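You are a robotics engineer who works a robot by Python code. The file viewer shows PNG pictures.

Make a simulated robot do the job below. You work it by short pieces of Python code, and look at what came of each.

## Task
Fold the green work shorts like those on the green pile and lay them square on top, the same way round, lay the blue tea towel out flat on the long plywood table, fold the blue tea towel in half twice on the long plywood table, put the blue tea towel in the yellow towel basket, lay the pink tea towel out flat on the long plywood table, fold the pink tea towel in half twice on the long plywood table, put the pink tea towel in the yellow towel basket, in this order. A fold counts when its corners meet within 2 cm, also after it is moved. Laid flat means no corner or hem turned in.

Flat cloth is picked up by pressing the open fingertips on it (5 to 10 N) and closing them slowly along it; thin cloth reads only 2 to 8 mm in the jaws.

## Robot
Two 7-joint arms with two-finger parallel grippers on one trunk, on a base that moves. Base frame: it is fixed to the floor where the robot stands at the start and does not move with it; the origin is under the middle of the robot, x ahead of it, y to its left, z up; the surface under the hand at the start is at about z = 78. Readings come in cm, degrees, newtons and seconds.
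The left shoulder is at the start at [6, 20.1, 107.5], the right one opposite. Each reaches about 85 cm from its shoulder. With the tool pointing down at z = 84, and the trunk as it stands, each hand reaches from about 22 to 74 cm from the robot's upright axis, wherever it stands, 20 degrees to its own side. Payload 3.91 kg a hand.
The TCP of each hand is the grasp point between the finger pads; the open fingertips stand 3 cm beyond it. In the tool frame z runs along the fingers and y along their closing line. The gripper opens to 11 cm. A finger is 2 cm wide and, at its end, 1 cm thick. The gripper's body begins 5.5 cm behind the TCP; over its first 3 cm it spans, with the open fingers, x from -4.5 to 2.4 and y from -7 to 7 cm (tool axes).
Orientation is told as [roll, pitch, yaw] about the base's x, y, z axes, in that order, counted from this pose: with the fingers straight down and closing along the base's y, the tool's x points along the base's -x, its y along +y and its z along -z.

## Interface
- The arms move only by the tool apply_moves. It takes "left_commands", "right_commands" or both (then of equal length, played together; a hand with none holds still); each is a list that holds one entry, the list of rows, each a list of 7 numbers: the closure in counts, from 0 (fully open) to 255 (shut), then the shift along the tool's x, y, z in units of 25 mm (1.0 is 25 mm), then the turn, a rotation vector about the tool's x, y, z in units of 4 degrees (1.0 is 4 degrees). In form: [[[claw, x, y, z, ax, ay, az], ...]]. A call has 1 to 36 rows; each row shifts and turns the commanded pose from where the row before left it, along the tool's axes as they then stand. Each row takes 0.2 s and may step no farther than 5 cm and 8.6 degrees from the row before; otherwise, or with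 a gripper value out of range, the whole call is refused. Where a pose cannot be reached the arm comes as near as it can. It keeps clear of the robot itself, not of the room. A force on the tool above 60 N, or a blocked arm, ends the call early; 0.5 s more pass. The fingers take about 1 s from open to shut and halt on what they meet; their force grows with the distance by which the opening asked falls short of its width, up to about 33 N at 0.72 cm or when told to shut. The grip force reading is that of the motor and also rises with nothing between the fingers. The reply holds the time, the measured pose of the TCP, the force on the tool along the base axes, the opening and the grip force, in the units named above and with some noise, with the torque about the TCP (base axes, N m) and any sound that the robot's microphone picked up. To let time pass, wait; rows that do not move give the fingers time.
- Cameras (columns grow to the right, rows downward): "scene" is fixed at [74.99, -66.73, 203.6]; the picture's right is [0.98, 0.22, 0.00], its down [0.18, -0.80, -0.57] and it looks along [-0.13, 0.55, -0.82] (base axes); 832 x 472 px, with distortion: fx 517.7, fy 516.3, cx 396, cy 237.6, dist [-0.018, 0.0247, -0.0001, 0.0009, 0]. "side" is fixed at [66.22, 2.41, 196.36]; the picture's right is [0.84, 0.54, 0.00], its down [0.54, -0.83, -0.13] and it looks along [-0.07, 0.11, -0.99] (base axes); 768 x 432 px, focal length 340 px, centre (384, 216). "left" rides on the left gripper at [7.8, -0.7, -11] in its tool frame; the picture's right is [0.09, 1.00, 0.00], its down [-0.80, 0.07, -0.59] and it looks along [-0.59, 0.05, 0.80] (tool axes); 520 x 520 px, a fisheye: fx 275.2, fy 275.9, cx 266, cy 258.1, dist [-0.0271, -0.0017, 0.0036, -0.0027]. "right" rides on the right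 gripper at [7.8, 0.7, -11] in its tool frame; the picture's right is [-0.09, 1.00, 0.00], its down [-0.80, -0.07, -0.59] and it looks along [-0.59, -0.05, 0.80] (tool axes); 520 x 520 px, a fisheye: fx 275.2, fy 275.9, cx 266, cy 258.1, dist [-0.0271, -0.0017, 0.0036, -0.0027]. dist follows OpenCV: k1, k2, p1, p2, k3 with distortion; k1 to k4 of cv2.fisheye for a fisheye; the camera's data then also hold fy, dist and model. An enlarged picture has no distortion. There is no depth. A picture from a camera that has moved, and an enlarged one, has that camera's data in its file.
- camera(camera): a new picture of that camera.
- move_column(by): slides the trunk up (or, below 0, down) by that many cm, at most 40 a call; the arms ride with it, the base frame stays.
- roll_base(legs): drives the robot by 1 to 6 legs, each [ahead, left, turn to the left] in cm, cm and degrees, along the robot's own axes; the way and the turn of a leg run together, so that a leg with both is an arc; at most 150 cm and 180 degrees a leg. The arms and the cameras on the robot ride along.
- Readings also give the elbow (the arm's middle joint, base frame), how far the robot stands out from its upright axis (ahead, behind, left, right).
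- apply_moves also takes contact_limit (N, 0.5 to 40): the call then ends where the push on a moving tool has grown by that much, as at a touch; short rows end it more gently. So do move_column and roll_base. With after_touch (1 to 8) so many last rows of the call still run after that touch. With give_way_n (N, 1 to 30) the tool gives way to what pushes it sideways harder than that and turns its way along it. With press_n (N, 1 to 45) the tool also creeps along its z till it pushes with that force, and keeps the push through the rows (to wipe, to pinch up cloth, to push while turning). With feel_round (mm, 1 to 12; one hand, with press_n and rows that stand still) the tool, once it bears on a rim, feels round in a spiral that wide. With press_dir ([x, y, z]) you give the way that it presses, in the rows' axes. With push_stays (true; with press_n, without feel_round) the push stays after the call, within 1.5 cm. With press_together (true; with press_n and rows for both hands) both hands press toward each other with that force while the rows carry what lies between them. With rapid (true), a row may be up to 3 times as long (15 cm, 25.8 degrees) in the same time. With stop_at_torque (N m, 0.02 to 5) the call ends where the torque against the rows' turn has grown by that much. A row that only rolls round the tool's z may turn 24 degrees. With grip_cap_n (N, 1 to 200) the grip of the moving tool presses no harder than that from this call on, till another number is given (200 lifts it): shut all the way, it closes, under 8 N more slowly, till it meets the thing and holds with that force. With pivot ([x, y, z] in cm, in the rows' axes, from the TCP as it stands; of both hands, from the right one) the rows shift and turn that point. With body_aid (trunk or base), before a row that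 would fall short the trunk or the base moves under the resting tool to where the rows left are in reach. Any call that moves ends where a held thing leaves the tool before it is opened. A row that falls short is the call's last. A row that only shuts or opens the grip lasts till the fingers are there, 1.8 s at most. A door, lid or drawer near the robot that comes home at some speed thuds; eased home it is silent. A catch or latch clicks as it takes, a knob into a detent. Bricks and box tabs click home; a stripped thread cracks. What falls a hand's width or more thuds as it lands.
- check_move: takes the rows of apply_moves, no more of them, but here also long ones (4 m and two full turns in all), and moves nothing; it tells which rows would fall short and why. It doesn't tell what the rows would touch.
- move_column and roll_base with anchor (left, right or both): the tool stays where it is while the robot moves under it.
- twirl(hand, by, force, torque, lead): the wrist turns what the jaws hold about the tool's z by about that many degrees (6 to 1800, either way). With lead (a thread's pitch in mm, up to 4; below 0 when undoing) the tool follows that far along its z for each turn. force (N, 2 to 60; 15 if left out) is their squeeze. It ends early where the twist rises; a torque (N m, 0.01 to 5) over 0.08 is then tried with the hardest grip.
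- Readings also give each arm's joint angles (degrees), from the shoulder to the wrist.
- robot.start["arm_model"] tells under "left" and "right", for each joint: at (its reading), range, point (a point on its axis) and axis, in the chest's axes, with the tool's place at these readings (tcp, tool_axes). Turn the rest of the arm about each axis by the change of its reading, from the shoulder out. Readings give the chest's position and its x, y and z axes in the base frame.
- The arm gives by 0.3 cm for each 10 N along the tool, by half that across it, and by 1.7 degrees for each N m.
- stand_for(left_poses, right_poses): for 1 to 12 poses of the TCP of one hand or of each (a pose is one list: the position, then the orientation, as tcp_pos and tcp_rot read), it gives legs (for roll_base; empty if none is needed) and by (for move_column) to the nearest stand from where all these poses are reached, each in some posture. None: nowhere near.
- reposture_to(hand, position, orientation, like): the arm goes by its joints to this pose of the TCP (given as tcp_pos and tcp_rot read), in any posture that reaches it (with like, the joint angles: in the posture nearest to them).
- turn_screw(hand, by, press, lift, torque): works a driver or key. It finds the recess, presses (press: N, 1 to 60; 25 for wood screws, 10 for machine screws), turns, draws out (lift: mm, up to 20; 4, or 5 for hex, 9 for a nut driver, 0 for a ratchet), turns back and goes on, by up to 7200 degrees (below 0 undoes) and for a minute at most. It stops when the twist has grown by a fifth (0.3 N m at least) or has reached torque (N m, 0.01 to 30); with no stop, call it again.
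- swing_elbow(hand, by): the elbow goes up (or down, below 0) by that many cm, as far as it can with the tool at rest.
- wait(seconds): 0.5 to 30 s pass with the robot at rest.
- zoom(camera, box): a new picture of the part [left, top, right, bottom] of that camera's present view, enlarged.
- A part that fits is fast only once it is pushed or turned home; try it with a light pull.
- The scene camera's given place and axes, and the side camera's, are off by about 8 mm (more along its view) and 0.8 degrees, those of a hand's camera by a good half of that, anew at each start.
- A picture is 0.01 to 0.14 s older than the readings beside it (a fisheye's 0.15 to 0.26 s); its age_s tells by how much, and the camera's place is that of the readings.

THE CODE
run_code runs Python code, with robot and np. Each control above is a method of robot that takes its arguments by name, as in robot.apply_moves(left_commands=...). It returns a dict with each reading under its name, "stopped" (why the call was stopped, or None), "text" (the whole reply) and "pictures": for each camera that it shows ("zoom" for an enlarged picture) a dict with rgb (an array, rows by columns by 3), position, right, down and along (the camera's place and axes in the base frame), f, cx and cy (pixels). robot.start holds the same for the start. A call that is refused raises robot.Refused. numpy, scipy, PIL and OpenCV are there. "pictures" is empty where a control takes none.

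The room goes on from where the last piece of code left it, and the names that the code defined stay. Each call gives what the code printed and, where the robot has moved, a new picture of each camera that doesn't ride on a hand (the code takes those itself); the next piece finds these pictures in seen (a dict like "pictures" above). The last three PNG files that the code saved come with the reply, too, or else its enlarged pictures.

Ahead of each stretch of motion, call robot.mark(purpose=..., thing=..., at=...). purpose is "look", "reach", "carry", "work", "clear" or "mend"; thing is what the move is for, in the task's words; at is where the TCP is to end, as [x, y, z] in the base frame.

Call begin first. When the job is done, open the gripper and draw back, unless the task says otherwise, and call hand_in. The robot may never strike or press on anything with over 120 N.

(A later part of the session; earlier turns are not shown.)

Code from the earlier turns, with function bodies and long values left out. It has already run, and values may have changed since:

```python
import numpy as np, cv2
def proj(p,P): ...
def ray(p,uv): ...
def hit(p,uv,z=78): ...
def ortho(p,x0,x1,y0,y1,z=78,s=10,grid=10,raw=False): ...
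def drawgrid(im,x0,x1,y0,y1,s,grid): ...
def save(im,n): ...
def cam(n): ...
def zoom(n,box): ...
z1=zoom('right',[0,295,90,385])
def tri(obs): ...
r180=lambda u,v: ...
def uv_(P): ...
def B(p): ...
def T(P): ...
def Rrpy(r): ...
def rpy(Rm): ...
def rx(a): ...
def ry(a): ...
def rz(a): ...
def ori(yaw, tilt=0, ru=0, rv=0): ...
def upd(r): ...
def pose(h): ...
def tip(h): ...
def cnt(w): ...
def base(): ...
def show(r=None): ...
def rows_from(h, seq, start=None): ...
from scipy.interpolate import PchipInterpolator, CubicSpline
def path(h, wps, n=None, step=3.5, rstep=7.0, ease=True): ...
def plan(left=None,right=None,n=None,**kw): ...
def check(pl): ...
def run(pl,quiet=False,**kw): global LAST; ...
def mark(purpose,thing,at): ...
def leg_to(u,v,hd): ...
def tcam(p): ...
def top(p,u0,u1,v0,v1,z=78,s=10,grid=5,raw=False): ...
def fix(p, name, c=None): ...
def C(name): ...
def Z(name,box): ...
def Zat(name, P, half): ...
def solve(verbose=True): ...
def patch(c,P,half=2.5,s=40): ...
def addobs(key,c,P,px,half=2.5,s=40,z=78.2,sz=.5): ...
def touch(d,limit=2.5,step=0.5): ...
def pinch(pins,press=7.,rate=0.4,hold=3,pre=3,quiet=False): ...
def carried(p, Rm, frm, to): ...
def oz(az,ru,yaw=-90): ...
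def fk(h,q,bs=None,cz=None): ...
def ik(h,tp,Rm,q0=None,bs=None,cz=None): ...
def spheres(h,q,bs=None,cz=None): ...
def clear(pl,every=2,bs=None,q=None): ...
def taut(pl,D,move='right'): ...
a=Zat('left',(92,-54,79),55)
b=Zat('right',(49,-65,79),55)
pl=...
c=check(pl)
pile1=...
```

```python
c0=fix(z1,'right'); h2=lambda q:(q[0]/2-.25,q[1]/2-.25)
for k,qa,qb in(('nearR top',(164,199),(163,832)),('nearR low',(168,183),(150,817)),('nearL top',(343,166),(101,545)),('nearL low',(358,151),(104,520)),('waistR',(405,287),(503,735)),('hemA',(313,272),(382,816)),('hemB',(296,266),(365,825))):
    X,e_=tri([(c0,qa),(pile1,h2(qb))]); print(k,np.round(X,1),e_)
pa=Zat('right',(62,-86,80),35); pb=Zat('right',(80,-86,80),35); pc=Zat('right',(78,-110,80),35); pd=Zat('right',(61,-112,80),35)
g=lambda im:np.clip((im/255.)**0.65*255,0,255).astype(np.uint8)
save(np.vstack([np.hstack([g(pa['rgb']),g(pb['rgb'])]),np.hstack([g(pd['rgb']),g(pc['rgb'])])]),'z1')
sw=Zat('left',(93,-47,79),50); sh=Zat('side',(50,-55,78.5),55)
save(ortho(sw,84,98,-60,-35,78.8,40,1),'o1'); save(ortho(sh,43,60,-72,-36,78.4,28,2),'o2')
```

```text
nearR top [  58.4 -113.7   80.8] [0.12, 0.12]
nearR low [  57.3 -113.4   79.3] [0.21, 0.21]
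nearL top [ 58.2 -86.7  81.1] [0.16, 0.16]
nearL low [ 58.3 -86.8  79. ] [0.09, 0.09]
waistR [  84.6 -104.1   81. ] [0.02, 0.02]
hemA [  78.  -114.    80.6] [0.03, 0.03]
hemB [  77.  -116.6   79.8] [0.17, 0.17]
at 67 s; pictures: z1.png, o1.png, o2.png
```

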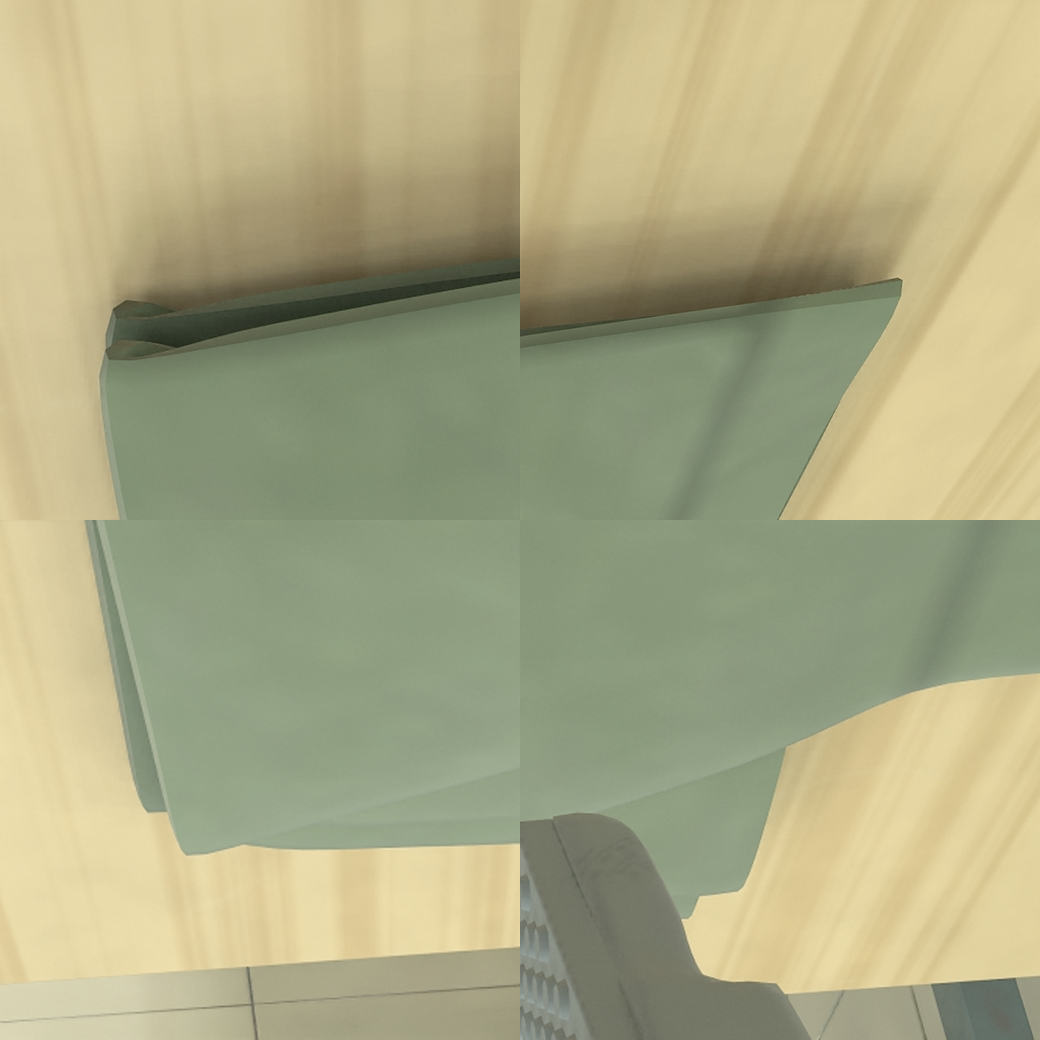

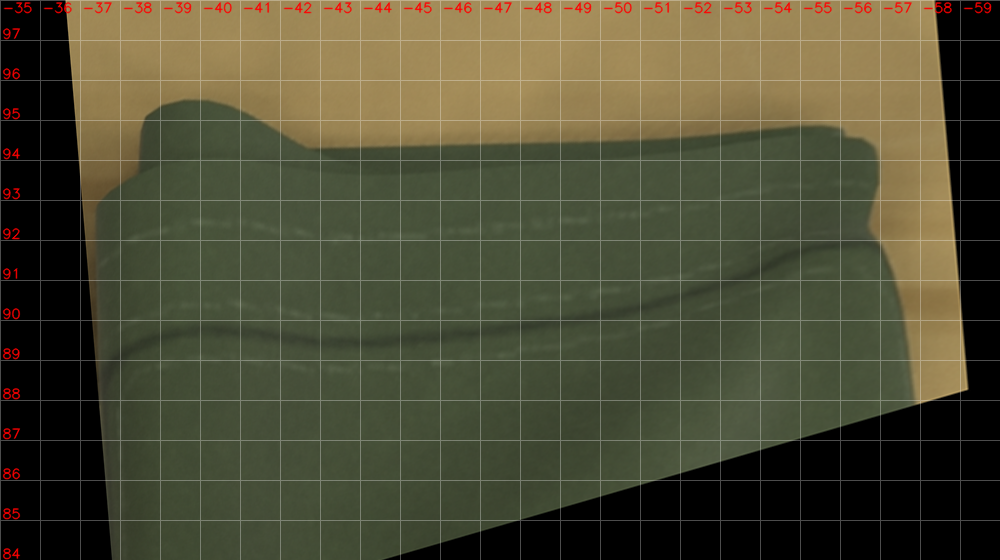

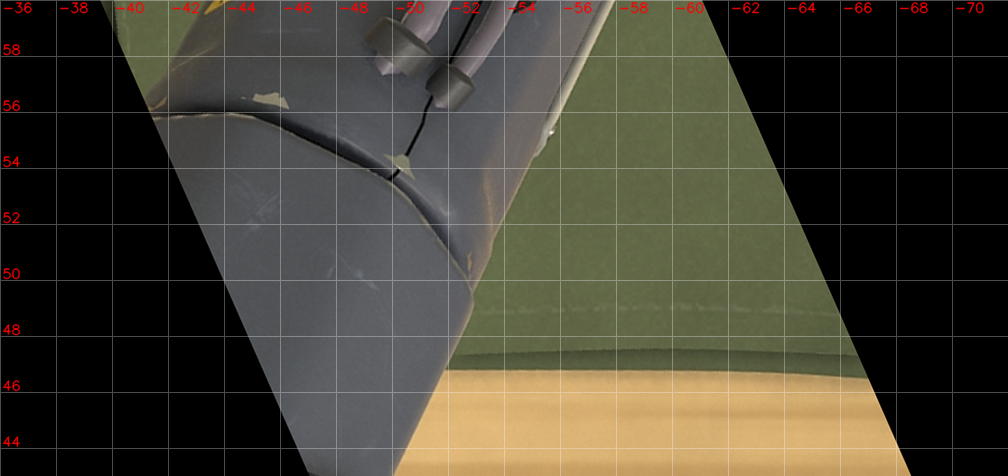

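```python
UC=67.95
pl=plan(left=[((UC,-41.8,86),ori(-90),6),((UC,-41.8,81.5),ori(-90),6)],right=[((63,-74,98),ori(-10),6),((67,-64,88),ori(80),6),((UC,-61.6,81.5),ori(90),6)],rstep=7.5); c=check(pl); q=clear(pl,3)
if 'every row' in c['text']:
    mark('reach','green work shorts, cross fold line',(UC,-52,81.5))
    r=run(pl)
    cl=Z('left',[60,60,470,340]); cr=Z('right',[60,60,470,340])
    save(np.hstack([ortho(cl,55,82,-52,-34,78.6,28,2),ortho(cr,55,82,-70,-52,78.6,28,2)]),'o1')
```

```text
28 rows: every row is in reach
row, arm-arm gap, ik err [(0, 18.7, 0.0), (3, 20.6, 0.0), (6, 22.4, 0.0), (9, 20.9, 0.0), (12, 19.6, 0.0), (15, 17.9, 0.0), (18, 16.6, 0.0), (21, 14.7, 0.0), (24, 11.1, 0.0), (27, 7.8, 0.0)]
{'left': array([  3.,  42.,  -5., 104., -30.,  35., -41.]), 'right': array([-17.,  76.,  21.,  58., -44.,  64., -71.])}
left tip [ 67.97 -41.78  81.49] zdir [ 0.01  0.   -1.  ] w 5.98 gf 0.0 F [-0.3  0.5  0. ] q [3.0, 41.8, -4.9, 105.2, -31.2, 34.5, -40.6] elb [ 56. -28. 131.]
right tip [ 67.9  -61.61  81.51] zdir [-0.01 -0.01 -1.  ] w 5.95 gf 0.1 F [ 0.3 -0.2  0.2] q [-17.0, 75.1, 20.6, 59.6, -43.8, 64.0, -70.0] elb [ 41. -71. 119.]
base [ 16.3 -39.7 -30.3] chest z 107.52 t 73.0
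at 73 s; pictures: scene, side, o1.png
```

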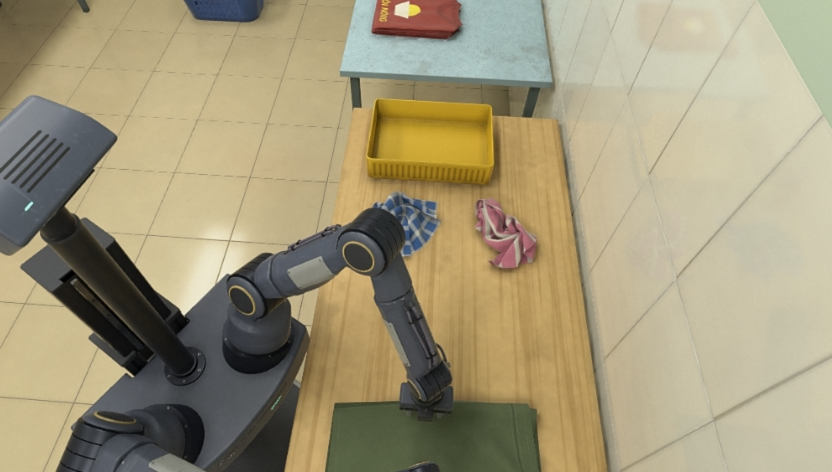

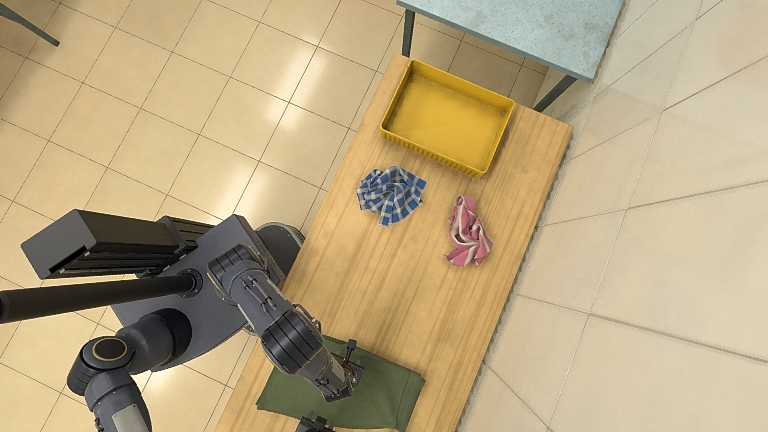

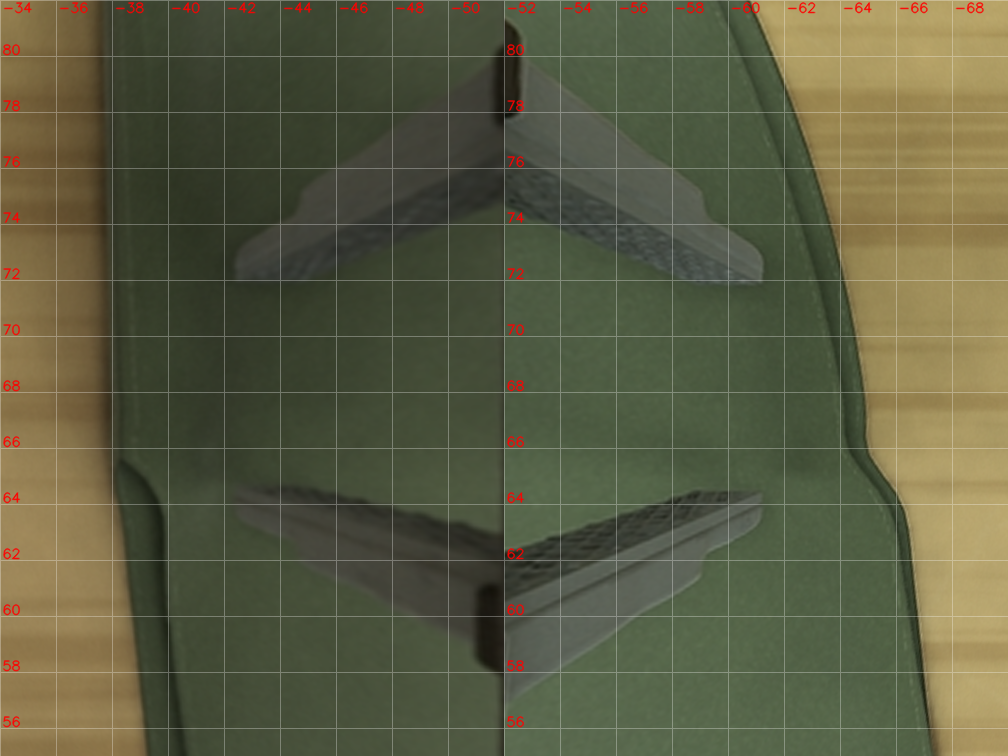

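```python
r=run(plan(left=[((UC,-41.4,79.0),None,None)],right=[((UC,-62.0,79.0),None,None)],step=1.0,ease=False),quiet=True)
r=pinch({'left':None,'right':None},press=9,pre=6,rate=0.4)
cl=Z('left',[170,130,370,330]); cr=Z('right',[170,130,370,330]); save(g(np.hstack([cl['rgb'],cr['rgb']])),'z1')
save(ortho(Z('side',[240,215,470,432]),40,100,-75,-25,78.6,14,5),'o1')
```

```text
left tip [ 68.16 -41.61  78.88] zdir [ 0.01 -0.   -1.  ] w 0.87 gf 27.1 F [ 2.4 -1.3 11.6] q [4.0, 45.5, -5.9, 104.6, -32.3, 30.4, -40.0] elb [ 57. -29. 129.]
right tip [ 68.19 -62.07  78.44] zdir [ 0.01 -0.   -1.  ] w 1.12 gf 29.3 F [1.6 0.5 9.3] q [-15.9, 78.3, 19.6, 58.5, -44.6, 60.6, -70.6] elb [ 42. -71. 117.]
base [ 16.3 -39.7 -30.3] chest z 107.52 t 82.1
at 84 s; pictures: scene, side, z1.png, o1.png
```

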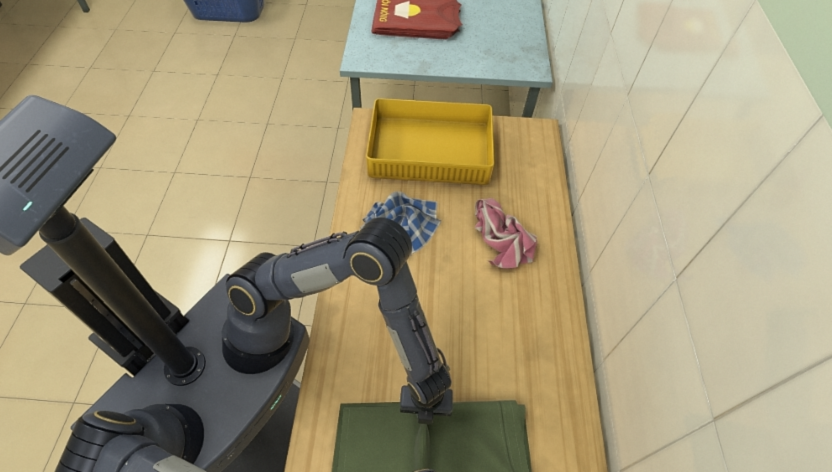

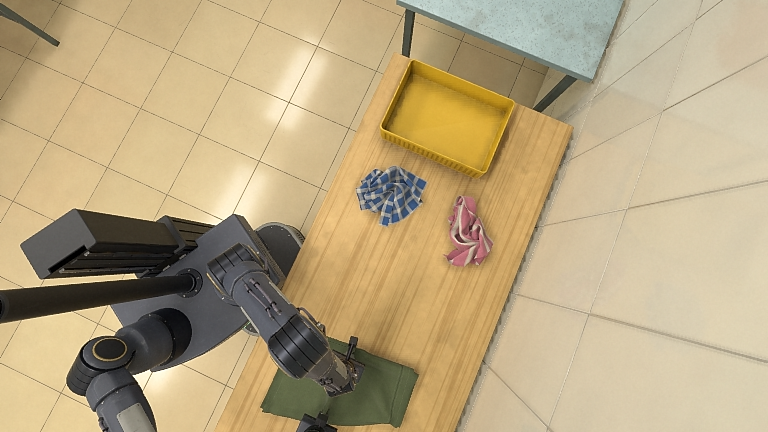

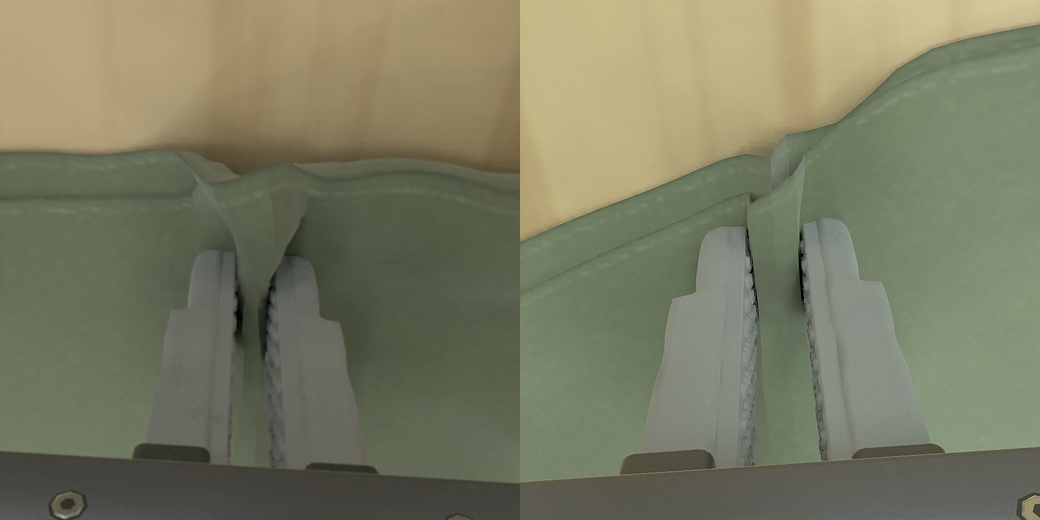

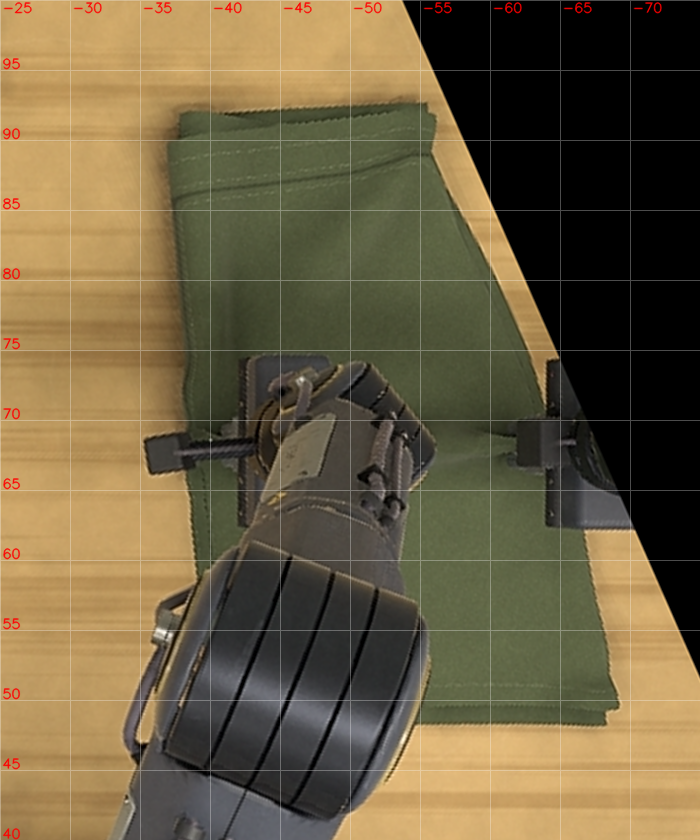

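```python
sc=Zat('scene',(56,-42,78.4),50); save(g(ortho(sc,45,70,-50,-35,78.4,36,1)),'o1')
a=Zat('left',(50,-42,78.4),45); b=Zat('right',(50,-67,78.4),45); save(g(np.hstack([a['rgb'],b['rgb']])),'z1')
save(g(np.hstack([ortho(a,44,56,-48,-36,78.4,40,1),ortho(b,44,56,-73,-61,78.4,40,1)])),'o2')
```

```text
at 84 s; pictures: o1.png, z1.png, o2.png
```

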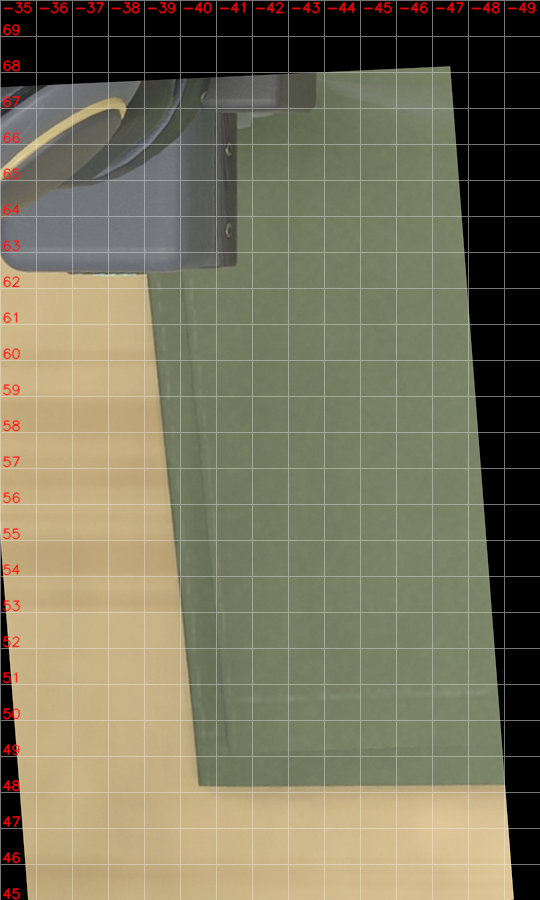

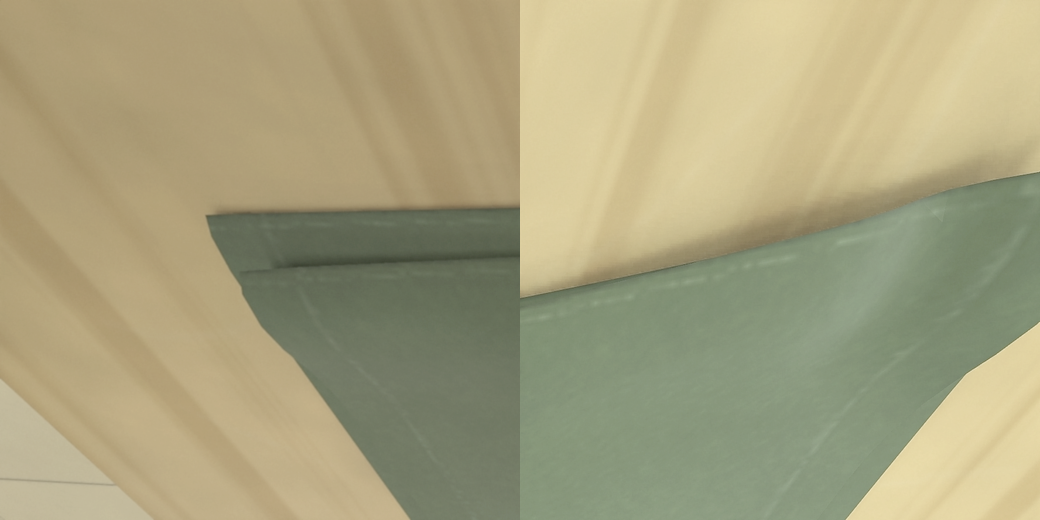

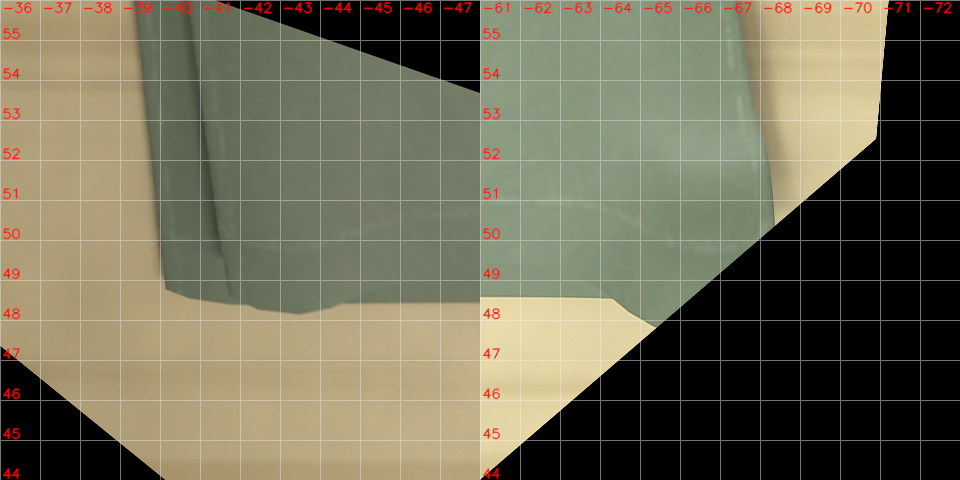

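```python
mark('work','green work shorts, second fold',(68.2,-52,93))
GL=tip('left').copy(); GR=tip('right').copy()
r=run(plan(left=[((68.2,-41.5,90.3),None,0)],right=[((68.2,-62.15,90),None,0)],step=2.0))
cl=C('left'); cr=C('right'); save(g(np.hstack([cl['rgb'],cr['rgb']])),'z1')
cl=Z('left',[170,130,370,330]); cr=Z('right',[170,130,370,330]); save(g(np.hstack([cl['rgb'],cr['rgb']])),'z2')
```

```text
left tip [ 68.1  -41.35  89.82] zdir [-0.  0. -1.] w 0.81 gf 25.2 F [-0.2 -0.7 -1.3] q [2.3, 30.5, -1.2, 104.2, -27.1, 47.3, -44.3] elb [ 52. -25. 135.]
right tip [ 68.12 -62.09  89.55] zdir [ 0. -0. -1.] w 1.05 gf 26.4 F [ 0.1  0.7 -0.9] q [-18.6, 67.8, 22.1, 58.6, -40.4, 71.6, -72.4] elb [ 39. -71. 123.]
base [ 16.3 -39.7 -30.3] chest z 107.51 t 85.6
at 86 s; pictures: scene, side, z1.png, z2.png
```

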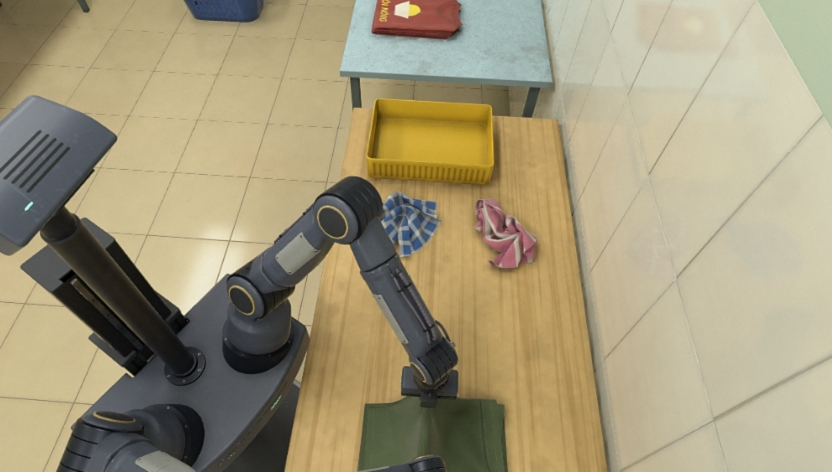

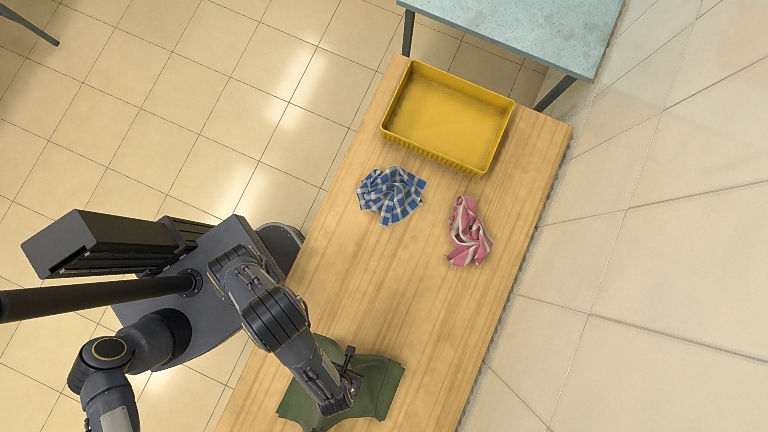

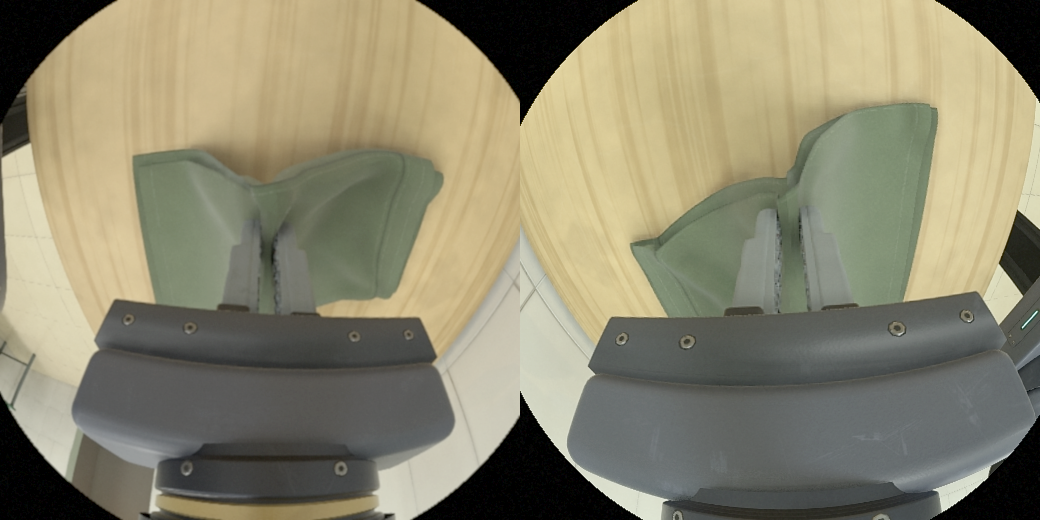

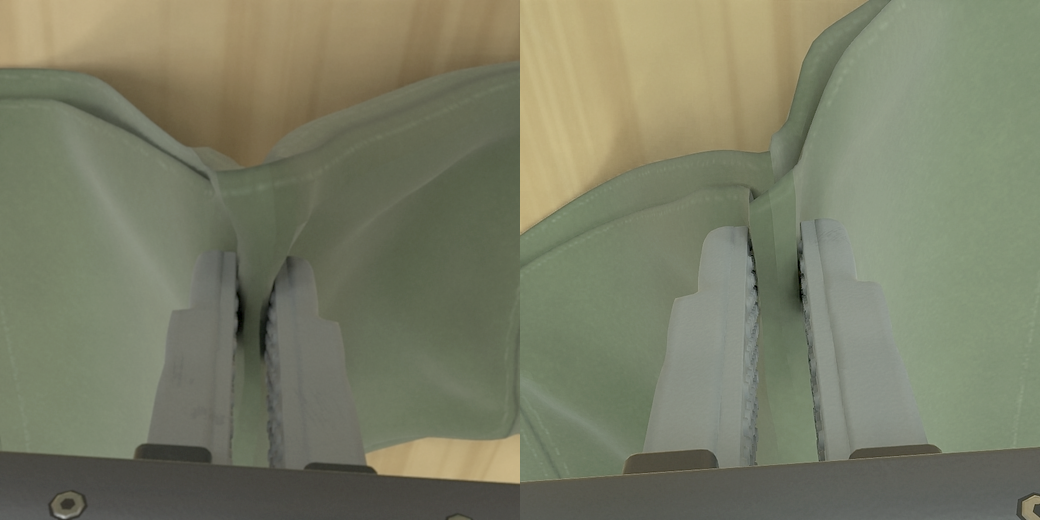

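```python
def two(cs,n=None,step=2.5,rstep=4,w=0):
    # cs: list of (centre, line yaw, tilt to the far side, spacing); first entry is the present state. Hands keep the offsets YAW2.
    A=np.array([[*c,a,t,d] for c,a,t,d in cs],float); c=[0]
    for i in range(1,len(A)):
        dd=A[i]-A[i-1]; c.append(c[-1]+max((np.linalg.norm(dd[:3])+abs(np.radians(dd[3]))*A[i,5]/2+abs(dd[5])/2)/step,abs(dd[3])/rstep,abs(dd[4])/rstep,.3))
    c=np.array(c); f=PchipInterpolator(c,A)
    n=n or int(np.ceil(c[-1]+2)); wt=np.ones(n)
    if n>=6: wt[0]=wt[-1]=.25; wt[1]=wt[-2]=.6; wt[2]=wt[-3]=.85
    out={'left':[],'right':[]}
    for t in np.minimum(np.cumsum(wt)/wt.sum()*c[-1],c[-1]):
        x=f(t); Rz=rz(x[3])
        for h,sg in(('left',1),('right',-1)): out[h].append((x[:3]+Rz@np.array([0,sg*x[5]/2,0]),Rz@ry(-x[4])@YAW2[h],w))
    return out
def now2(tilt):
    a,b=tip('left'),tip('right'); d=a-b; return ((a+b)/2,float(np.degrees(np.arctan2(-d[0],d[1]))),tilt,float(np.hypot(d[0],d[1])))
YAW2={'left':ori(-90),'right':ori(90)}
S2=(8,-94,0); b=base()
cen,_=carried((84,-100.2,108.5),np.eye(3),b,S2); print(cen,now2(0))
pl=two([now2(0),((68.5,-52,101),0,3,20.75),((72,-60,107.5),-8,18,20.75),(cen,1+b[2],40,20.75)]); c=check(pl); q=clear(pl,4)
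if 'every row' in c['text']:
    mark('carry','green work shorts',cen)
    r=run(pl)
    cl=C('left'); cr=C('right'); save(g(np.hstack([cl['rgb'],cr['rgb']])),'z1')
```

```text
[ 78.7667317  -83.44388878 108.5       ] (array([ 68.11106758, -51.71979256,  89.68500685]), 0.04974121558043625, 0, 20.742056127019286)
23 rows: every row is in reach
row, arm-arm gap, ik err [(0, 8.7, 0.0), (4, 8.7, 0.0), (8, 8.8, 0.0), (12, 8.8, 0.0), (16, 8.8, 0.0), (20, 8.8, 0.0), (22, 8.8, 0.0)]
{'left': array([-19.,  57.,   6.,  44., -45.,  53., -55.]), 'right': array([ -3.,  50.,  17.,  52., -47.,  48., -67.])}
left tip [ 83.82 -74.46 108.57] zdir [ 0.56 -0.31 -0.77] w 0.78 gf 23.8 F [ 0.4  0.  -1.5] q [-19.2, 56.0, 7.3, 46.1, -46.6, 52.4, -54.3] elb [ 53. -41. 128.]
right tip [ 73.63 -92.51 108.46] zdir [ 0.56 -0.32 -0.77] w 1.02 gf 25.4 F [ 0.   0.2 -1.6] q [-2.7, 47.9, 16.3, 54.3, -47.5, 47.8, -65.3] elb [ 30. -79. 129.]
base [ 16.3 -39.7 -30.3] chest z 107.55 t 91.8
at 93 s; pictures: scene, side, z1.png
```

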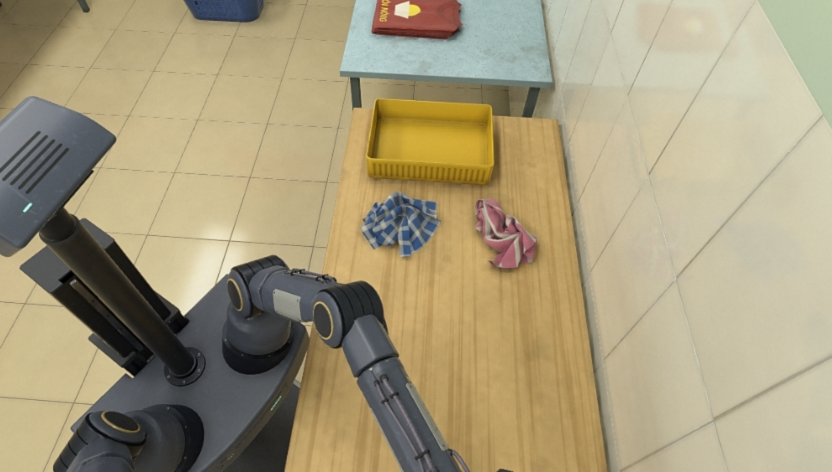

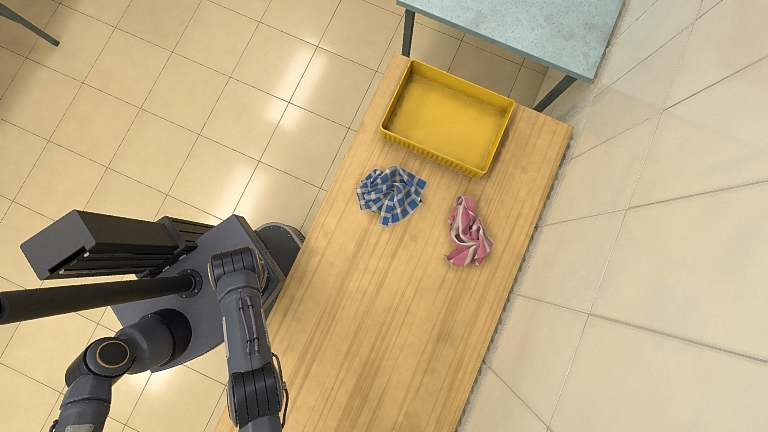

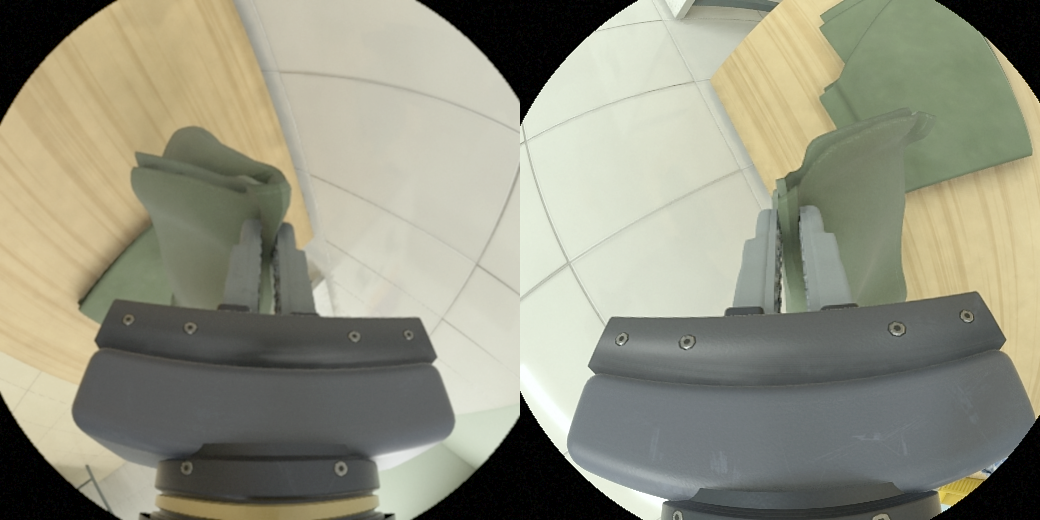

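```python
pile2=Z('right',[270,0,520,250]); save(ortho(pile2,50,95,-122,-78,81,20,5),'o2')
mark('carry','green work shorts',(82,-100,111))
r=upd(robot.roll_base(legs=[leg_to(*S2)])); show(r)
cl=C('left'); cr=C('right'); save(g(np.hstack([cl['rgb'],cr['rgb']])),'z1')
cl=Z('left',[60,60,360,360]); cr=Z('right',[180,30,500,350]); save(g(np.hstack([cl['rgb'],cr['rgb']])),'z2')
```

```text
left tip [ 84.1  -89.57 108.52] zdir [ 0.64  0.02 -0.76] w 0.78 gf 24.3 F [ 0.4  0.  -2. ] q [-19.3, 55.9, 7.0, 46.6, -46.8, 52.0, -53.6] elb [ 41. -76. 129.]
right tip [  84.56 -110.23  108.45] zdir [ 0.64  0.01 -0.77] w 0.99 gf 24.6 F [-0.5  0.5 -1.7] q [-2.8, 48.0, 16.3, 54.2, -47.5, 47.8, -65.3] elb [  40. -121.  129.]
base [  8.4 -94.3   0.8] chest z 107.55 t 96.7
at 98 s; pictures: scene, side, o2.png, z1.png, z2.png
```

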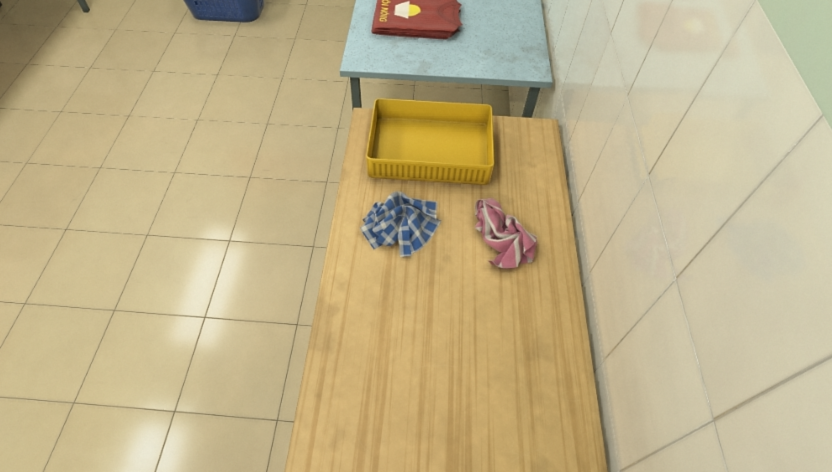

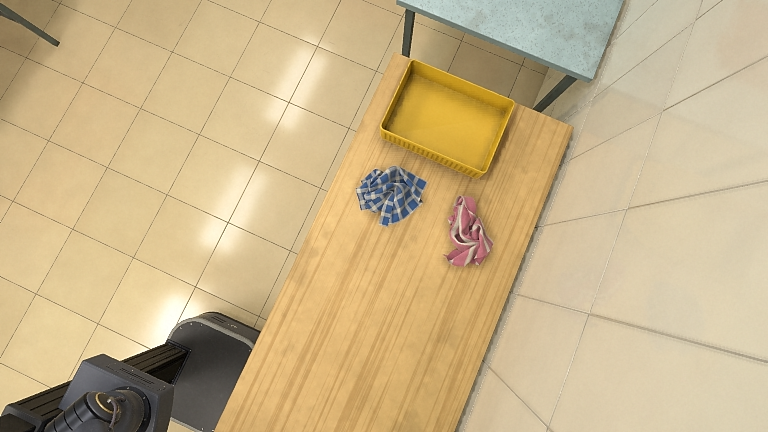

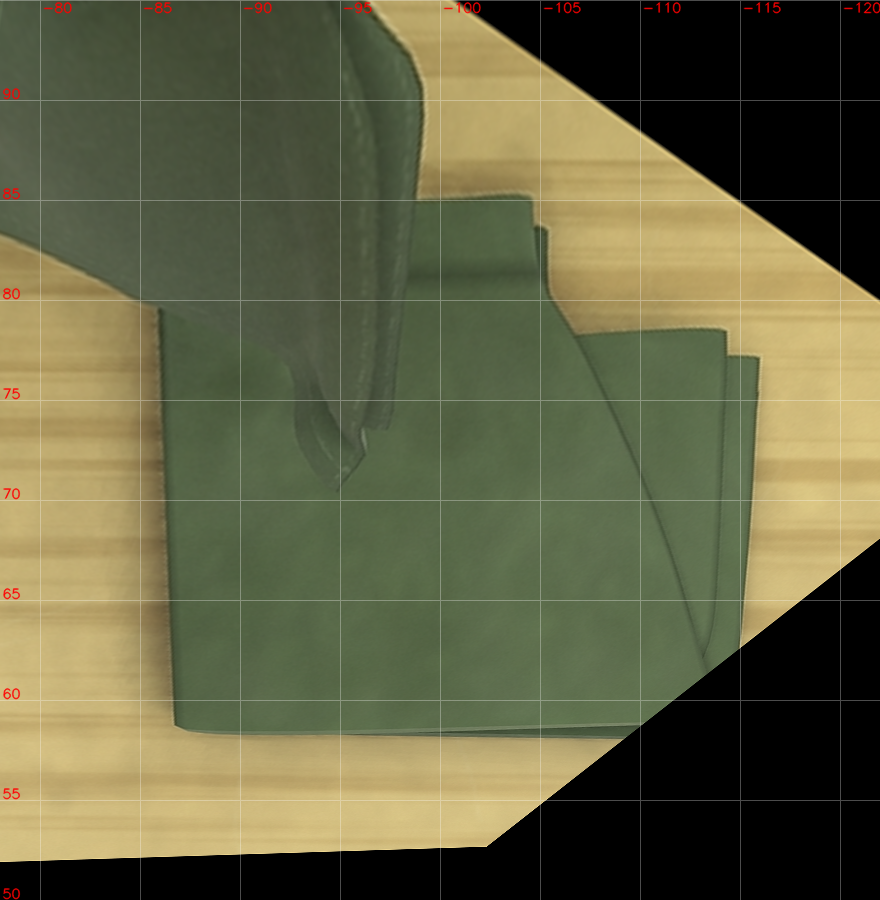

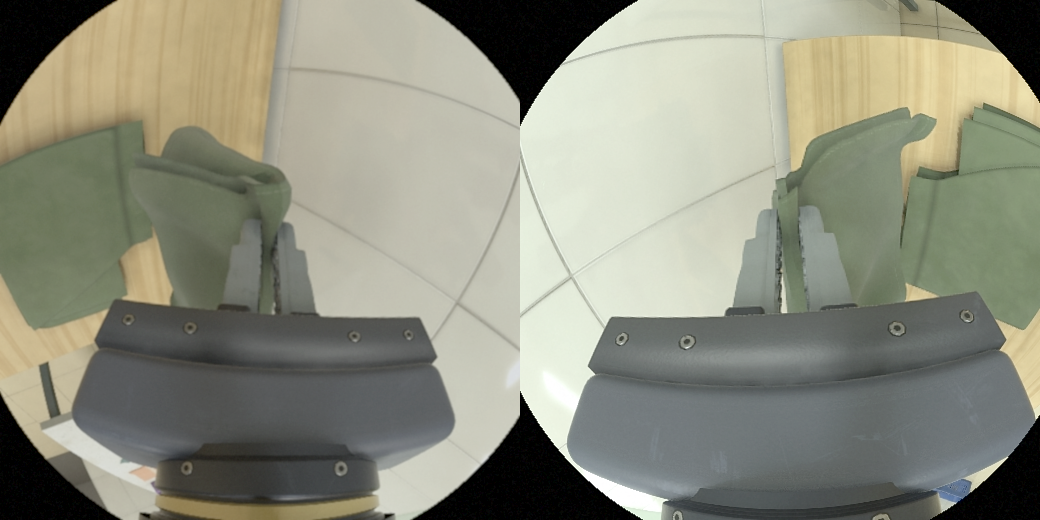

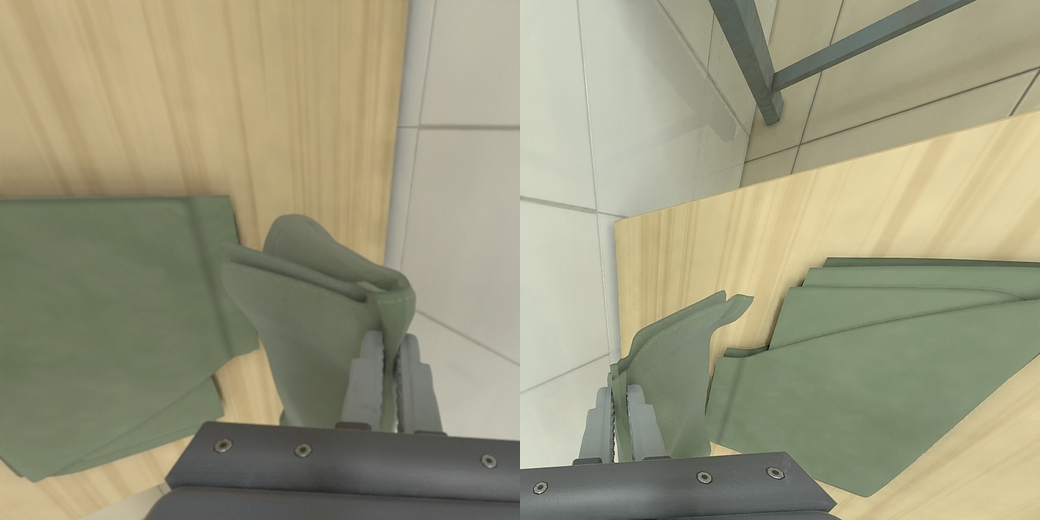

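```python
pile3=Zat('right',(76,-112,80),45); save(g(cv2.resize(pile3['rgb'],None,fx=2,fy=2,interpolation=cv2.INTER_CUBIC)),'z1')
a=Z('left',[120,110,300,290]); b=Z('right',[250,80,440,270]); save(g(np.hstack([a['rgb'],b['rgb']])),'z2')
save(Z('scene',[360,0,480,50])['rgb'],'z3')
```

```text
at 98 s; pictures: z1.png, z2.png, z3.png
```

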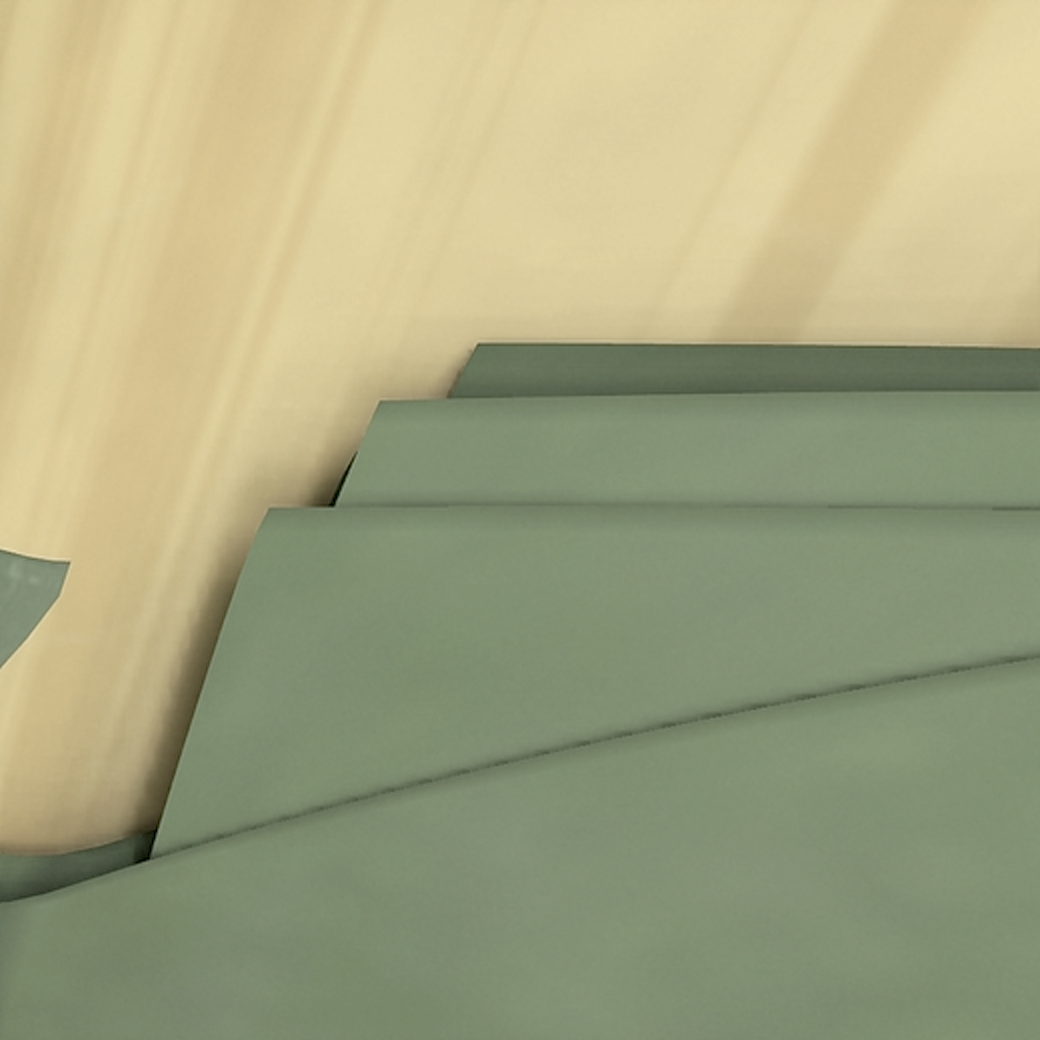

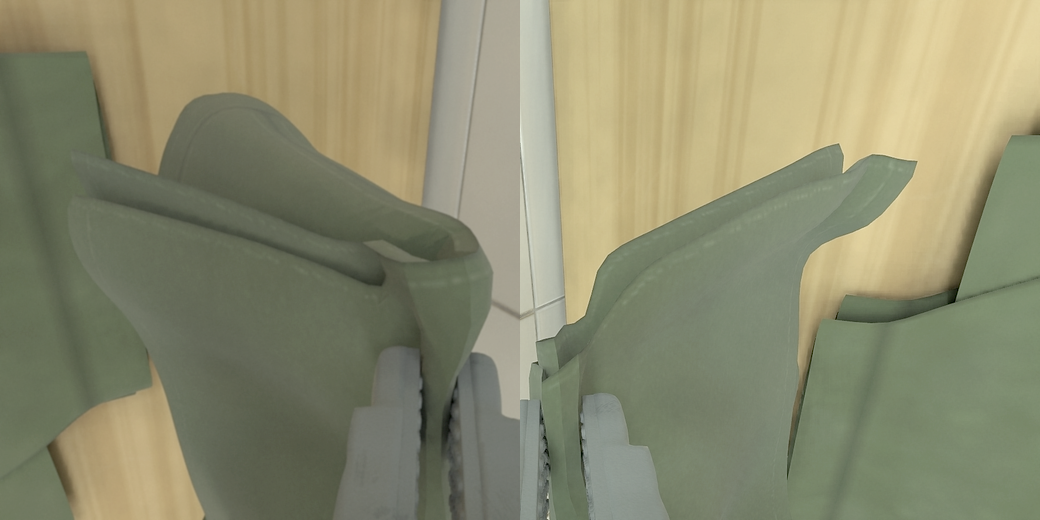

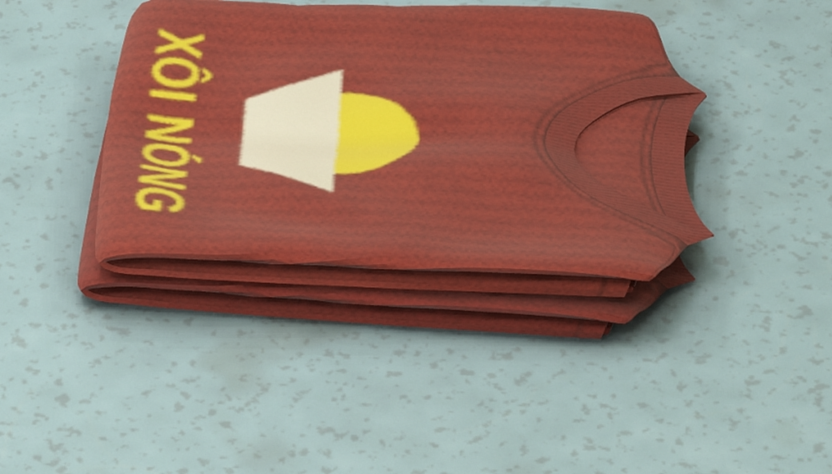

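```python
VC=-100.25
pl=two([now2(40),((83.3,VC,105.8),1,40,20.75),((79.3,VC,102.7),1,40,20.75),((75.3,VC,99.3),1,42,20.75),((68,VC,91.2),1,46,20.75),((61.0,VC,82.7),1,52,20.75)],step=1.5); c=check(pl); q=clear(pl,4)
if 'every row' in c['text']:
    mark('carry','green work shorts',(58.7,VC,84.5))
    k=int(np.argmin([abs(s[0][2]-94) for s in pl['left']])); rest={h:s[k+1:] for h,s in pl.items()}
    r=run({h:s[:k+1] for h,s in pl.items()})
    a=Z('left',[60,60,400,400]); b=Z('right',[130,20,480,370]); save(g(np.hstack([a['rgb'],b['rgb']])),'z2')
```

```text
26 rows: every row is in reach
row, arm-arm gap, ik err [(0, 8.7, 0.0), (4, 8.7, 0.0), (8, 8.8, 0.0), (12, 8.8, 0.0), (16, 8.7, 0.0), (20, 8.7, 0.0), (24, 8.7, 0.0), (25, 8.7, 0.0)]
{'left': array([ -23.,   62.,   -0.,  117., -141.,   54.,   64.]), 'right': array([  19.,   56.,   20.,  125., -162.,   57.,   46.])}
left tip [ 70.24 -89.89  93.86] zdir [ 0.7   0.02 -0.71] w 0.78 gf 24.0 F [ 0.5 -0.2 -0.8] q [-44.2, 51.5, -29.8, 98.4, -86.1, 12.9, 15.9] elb [ 33. -84. 134.]
right tip [  70.53 -110.64   93.92] zdir [ 0.7   0.01 -0.71] w 0.99 gf 24.2 F [-0.3  0.4 -0.9] q [-13.1, 37.9, -9.4, 105.4, -116.6, 15.4, 20.7] elb [  35. -119.  134.]
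base [  8.4 -94.3   0.8] chest z 107.56 t 101.6
at 102 s; pictures: scene, side, z2.png
```

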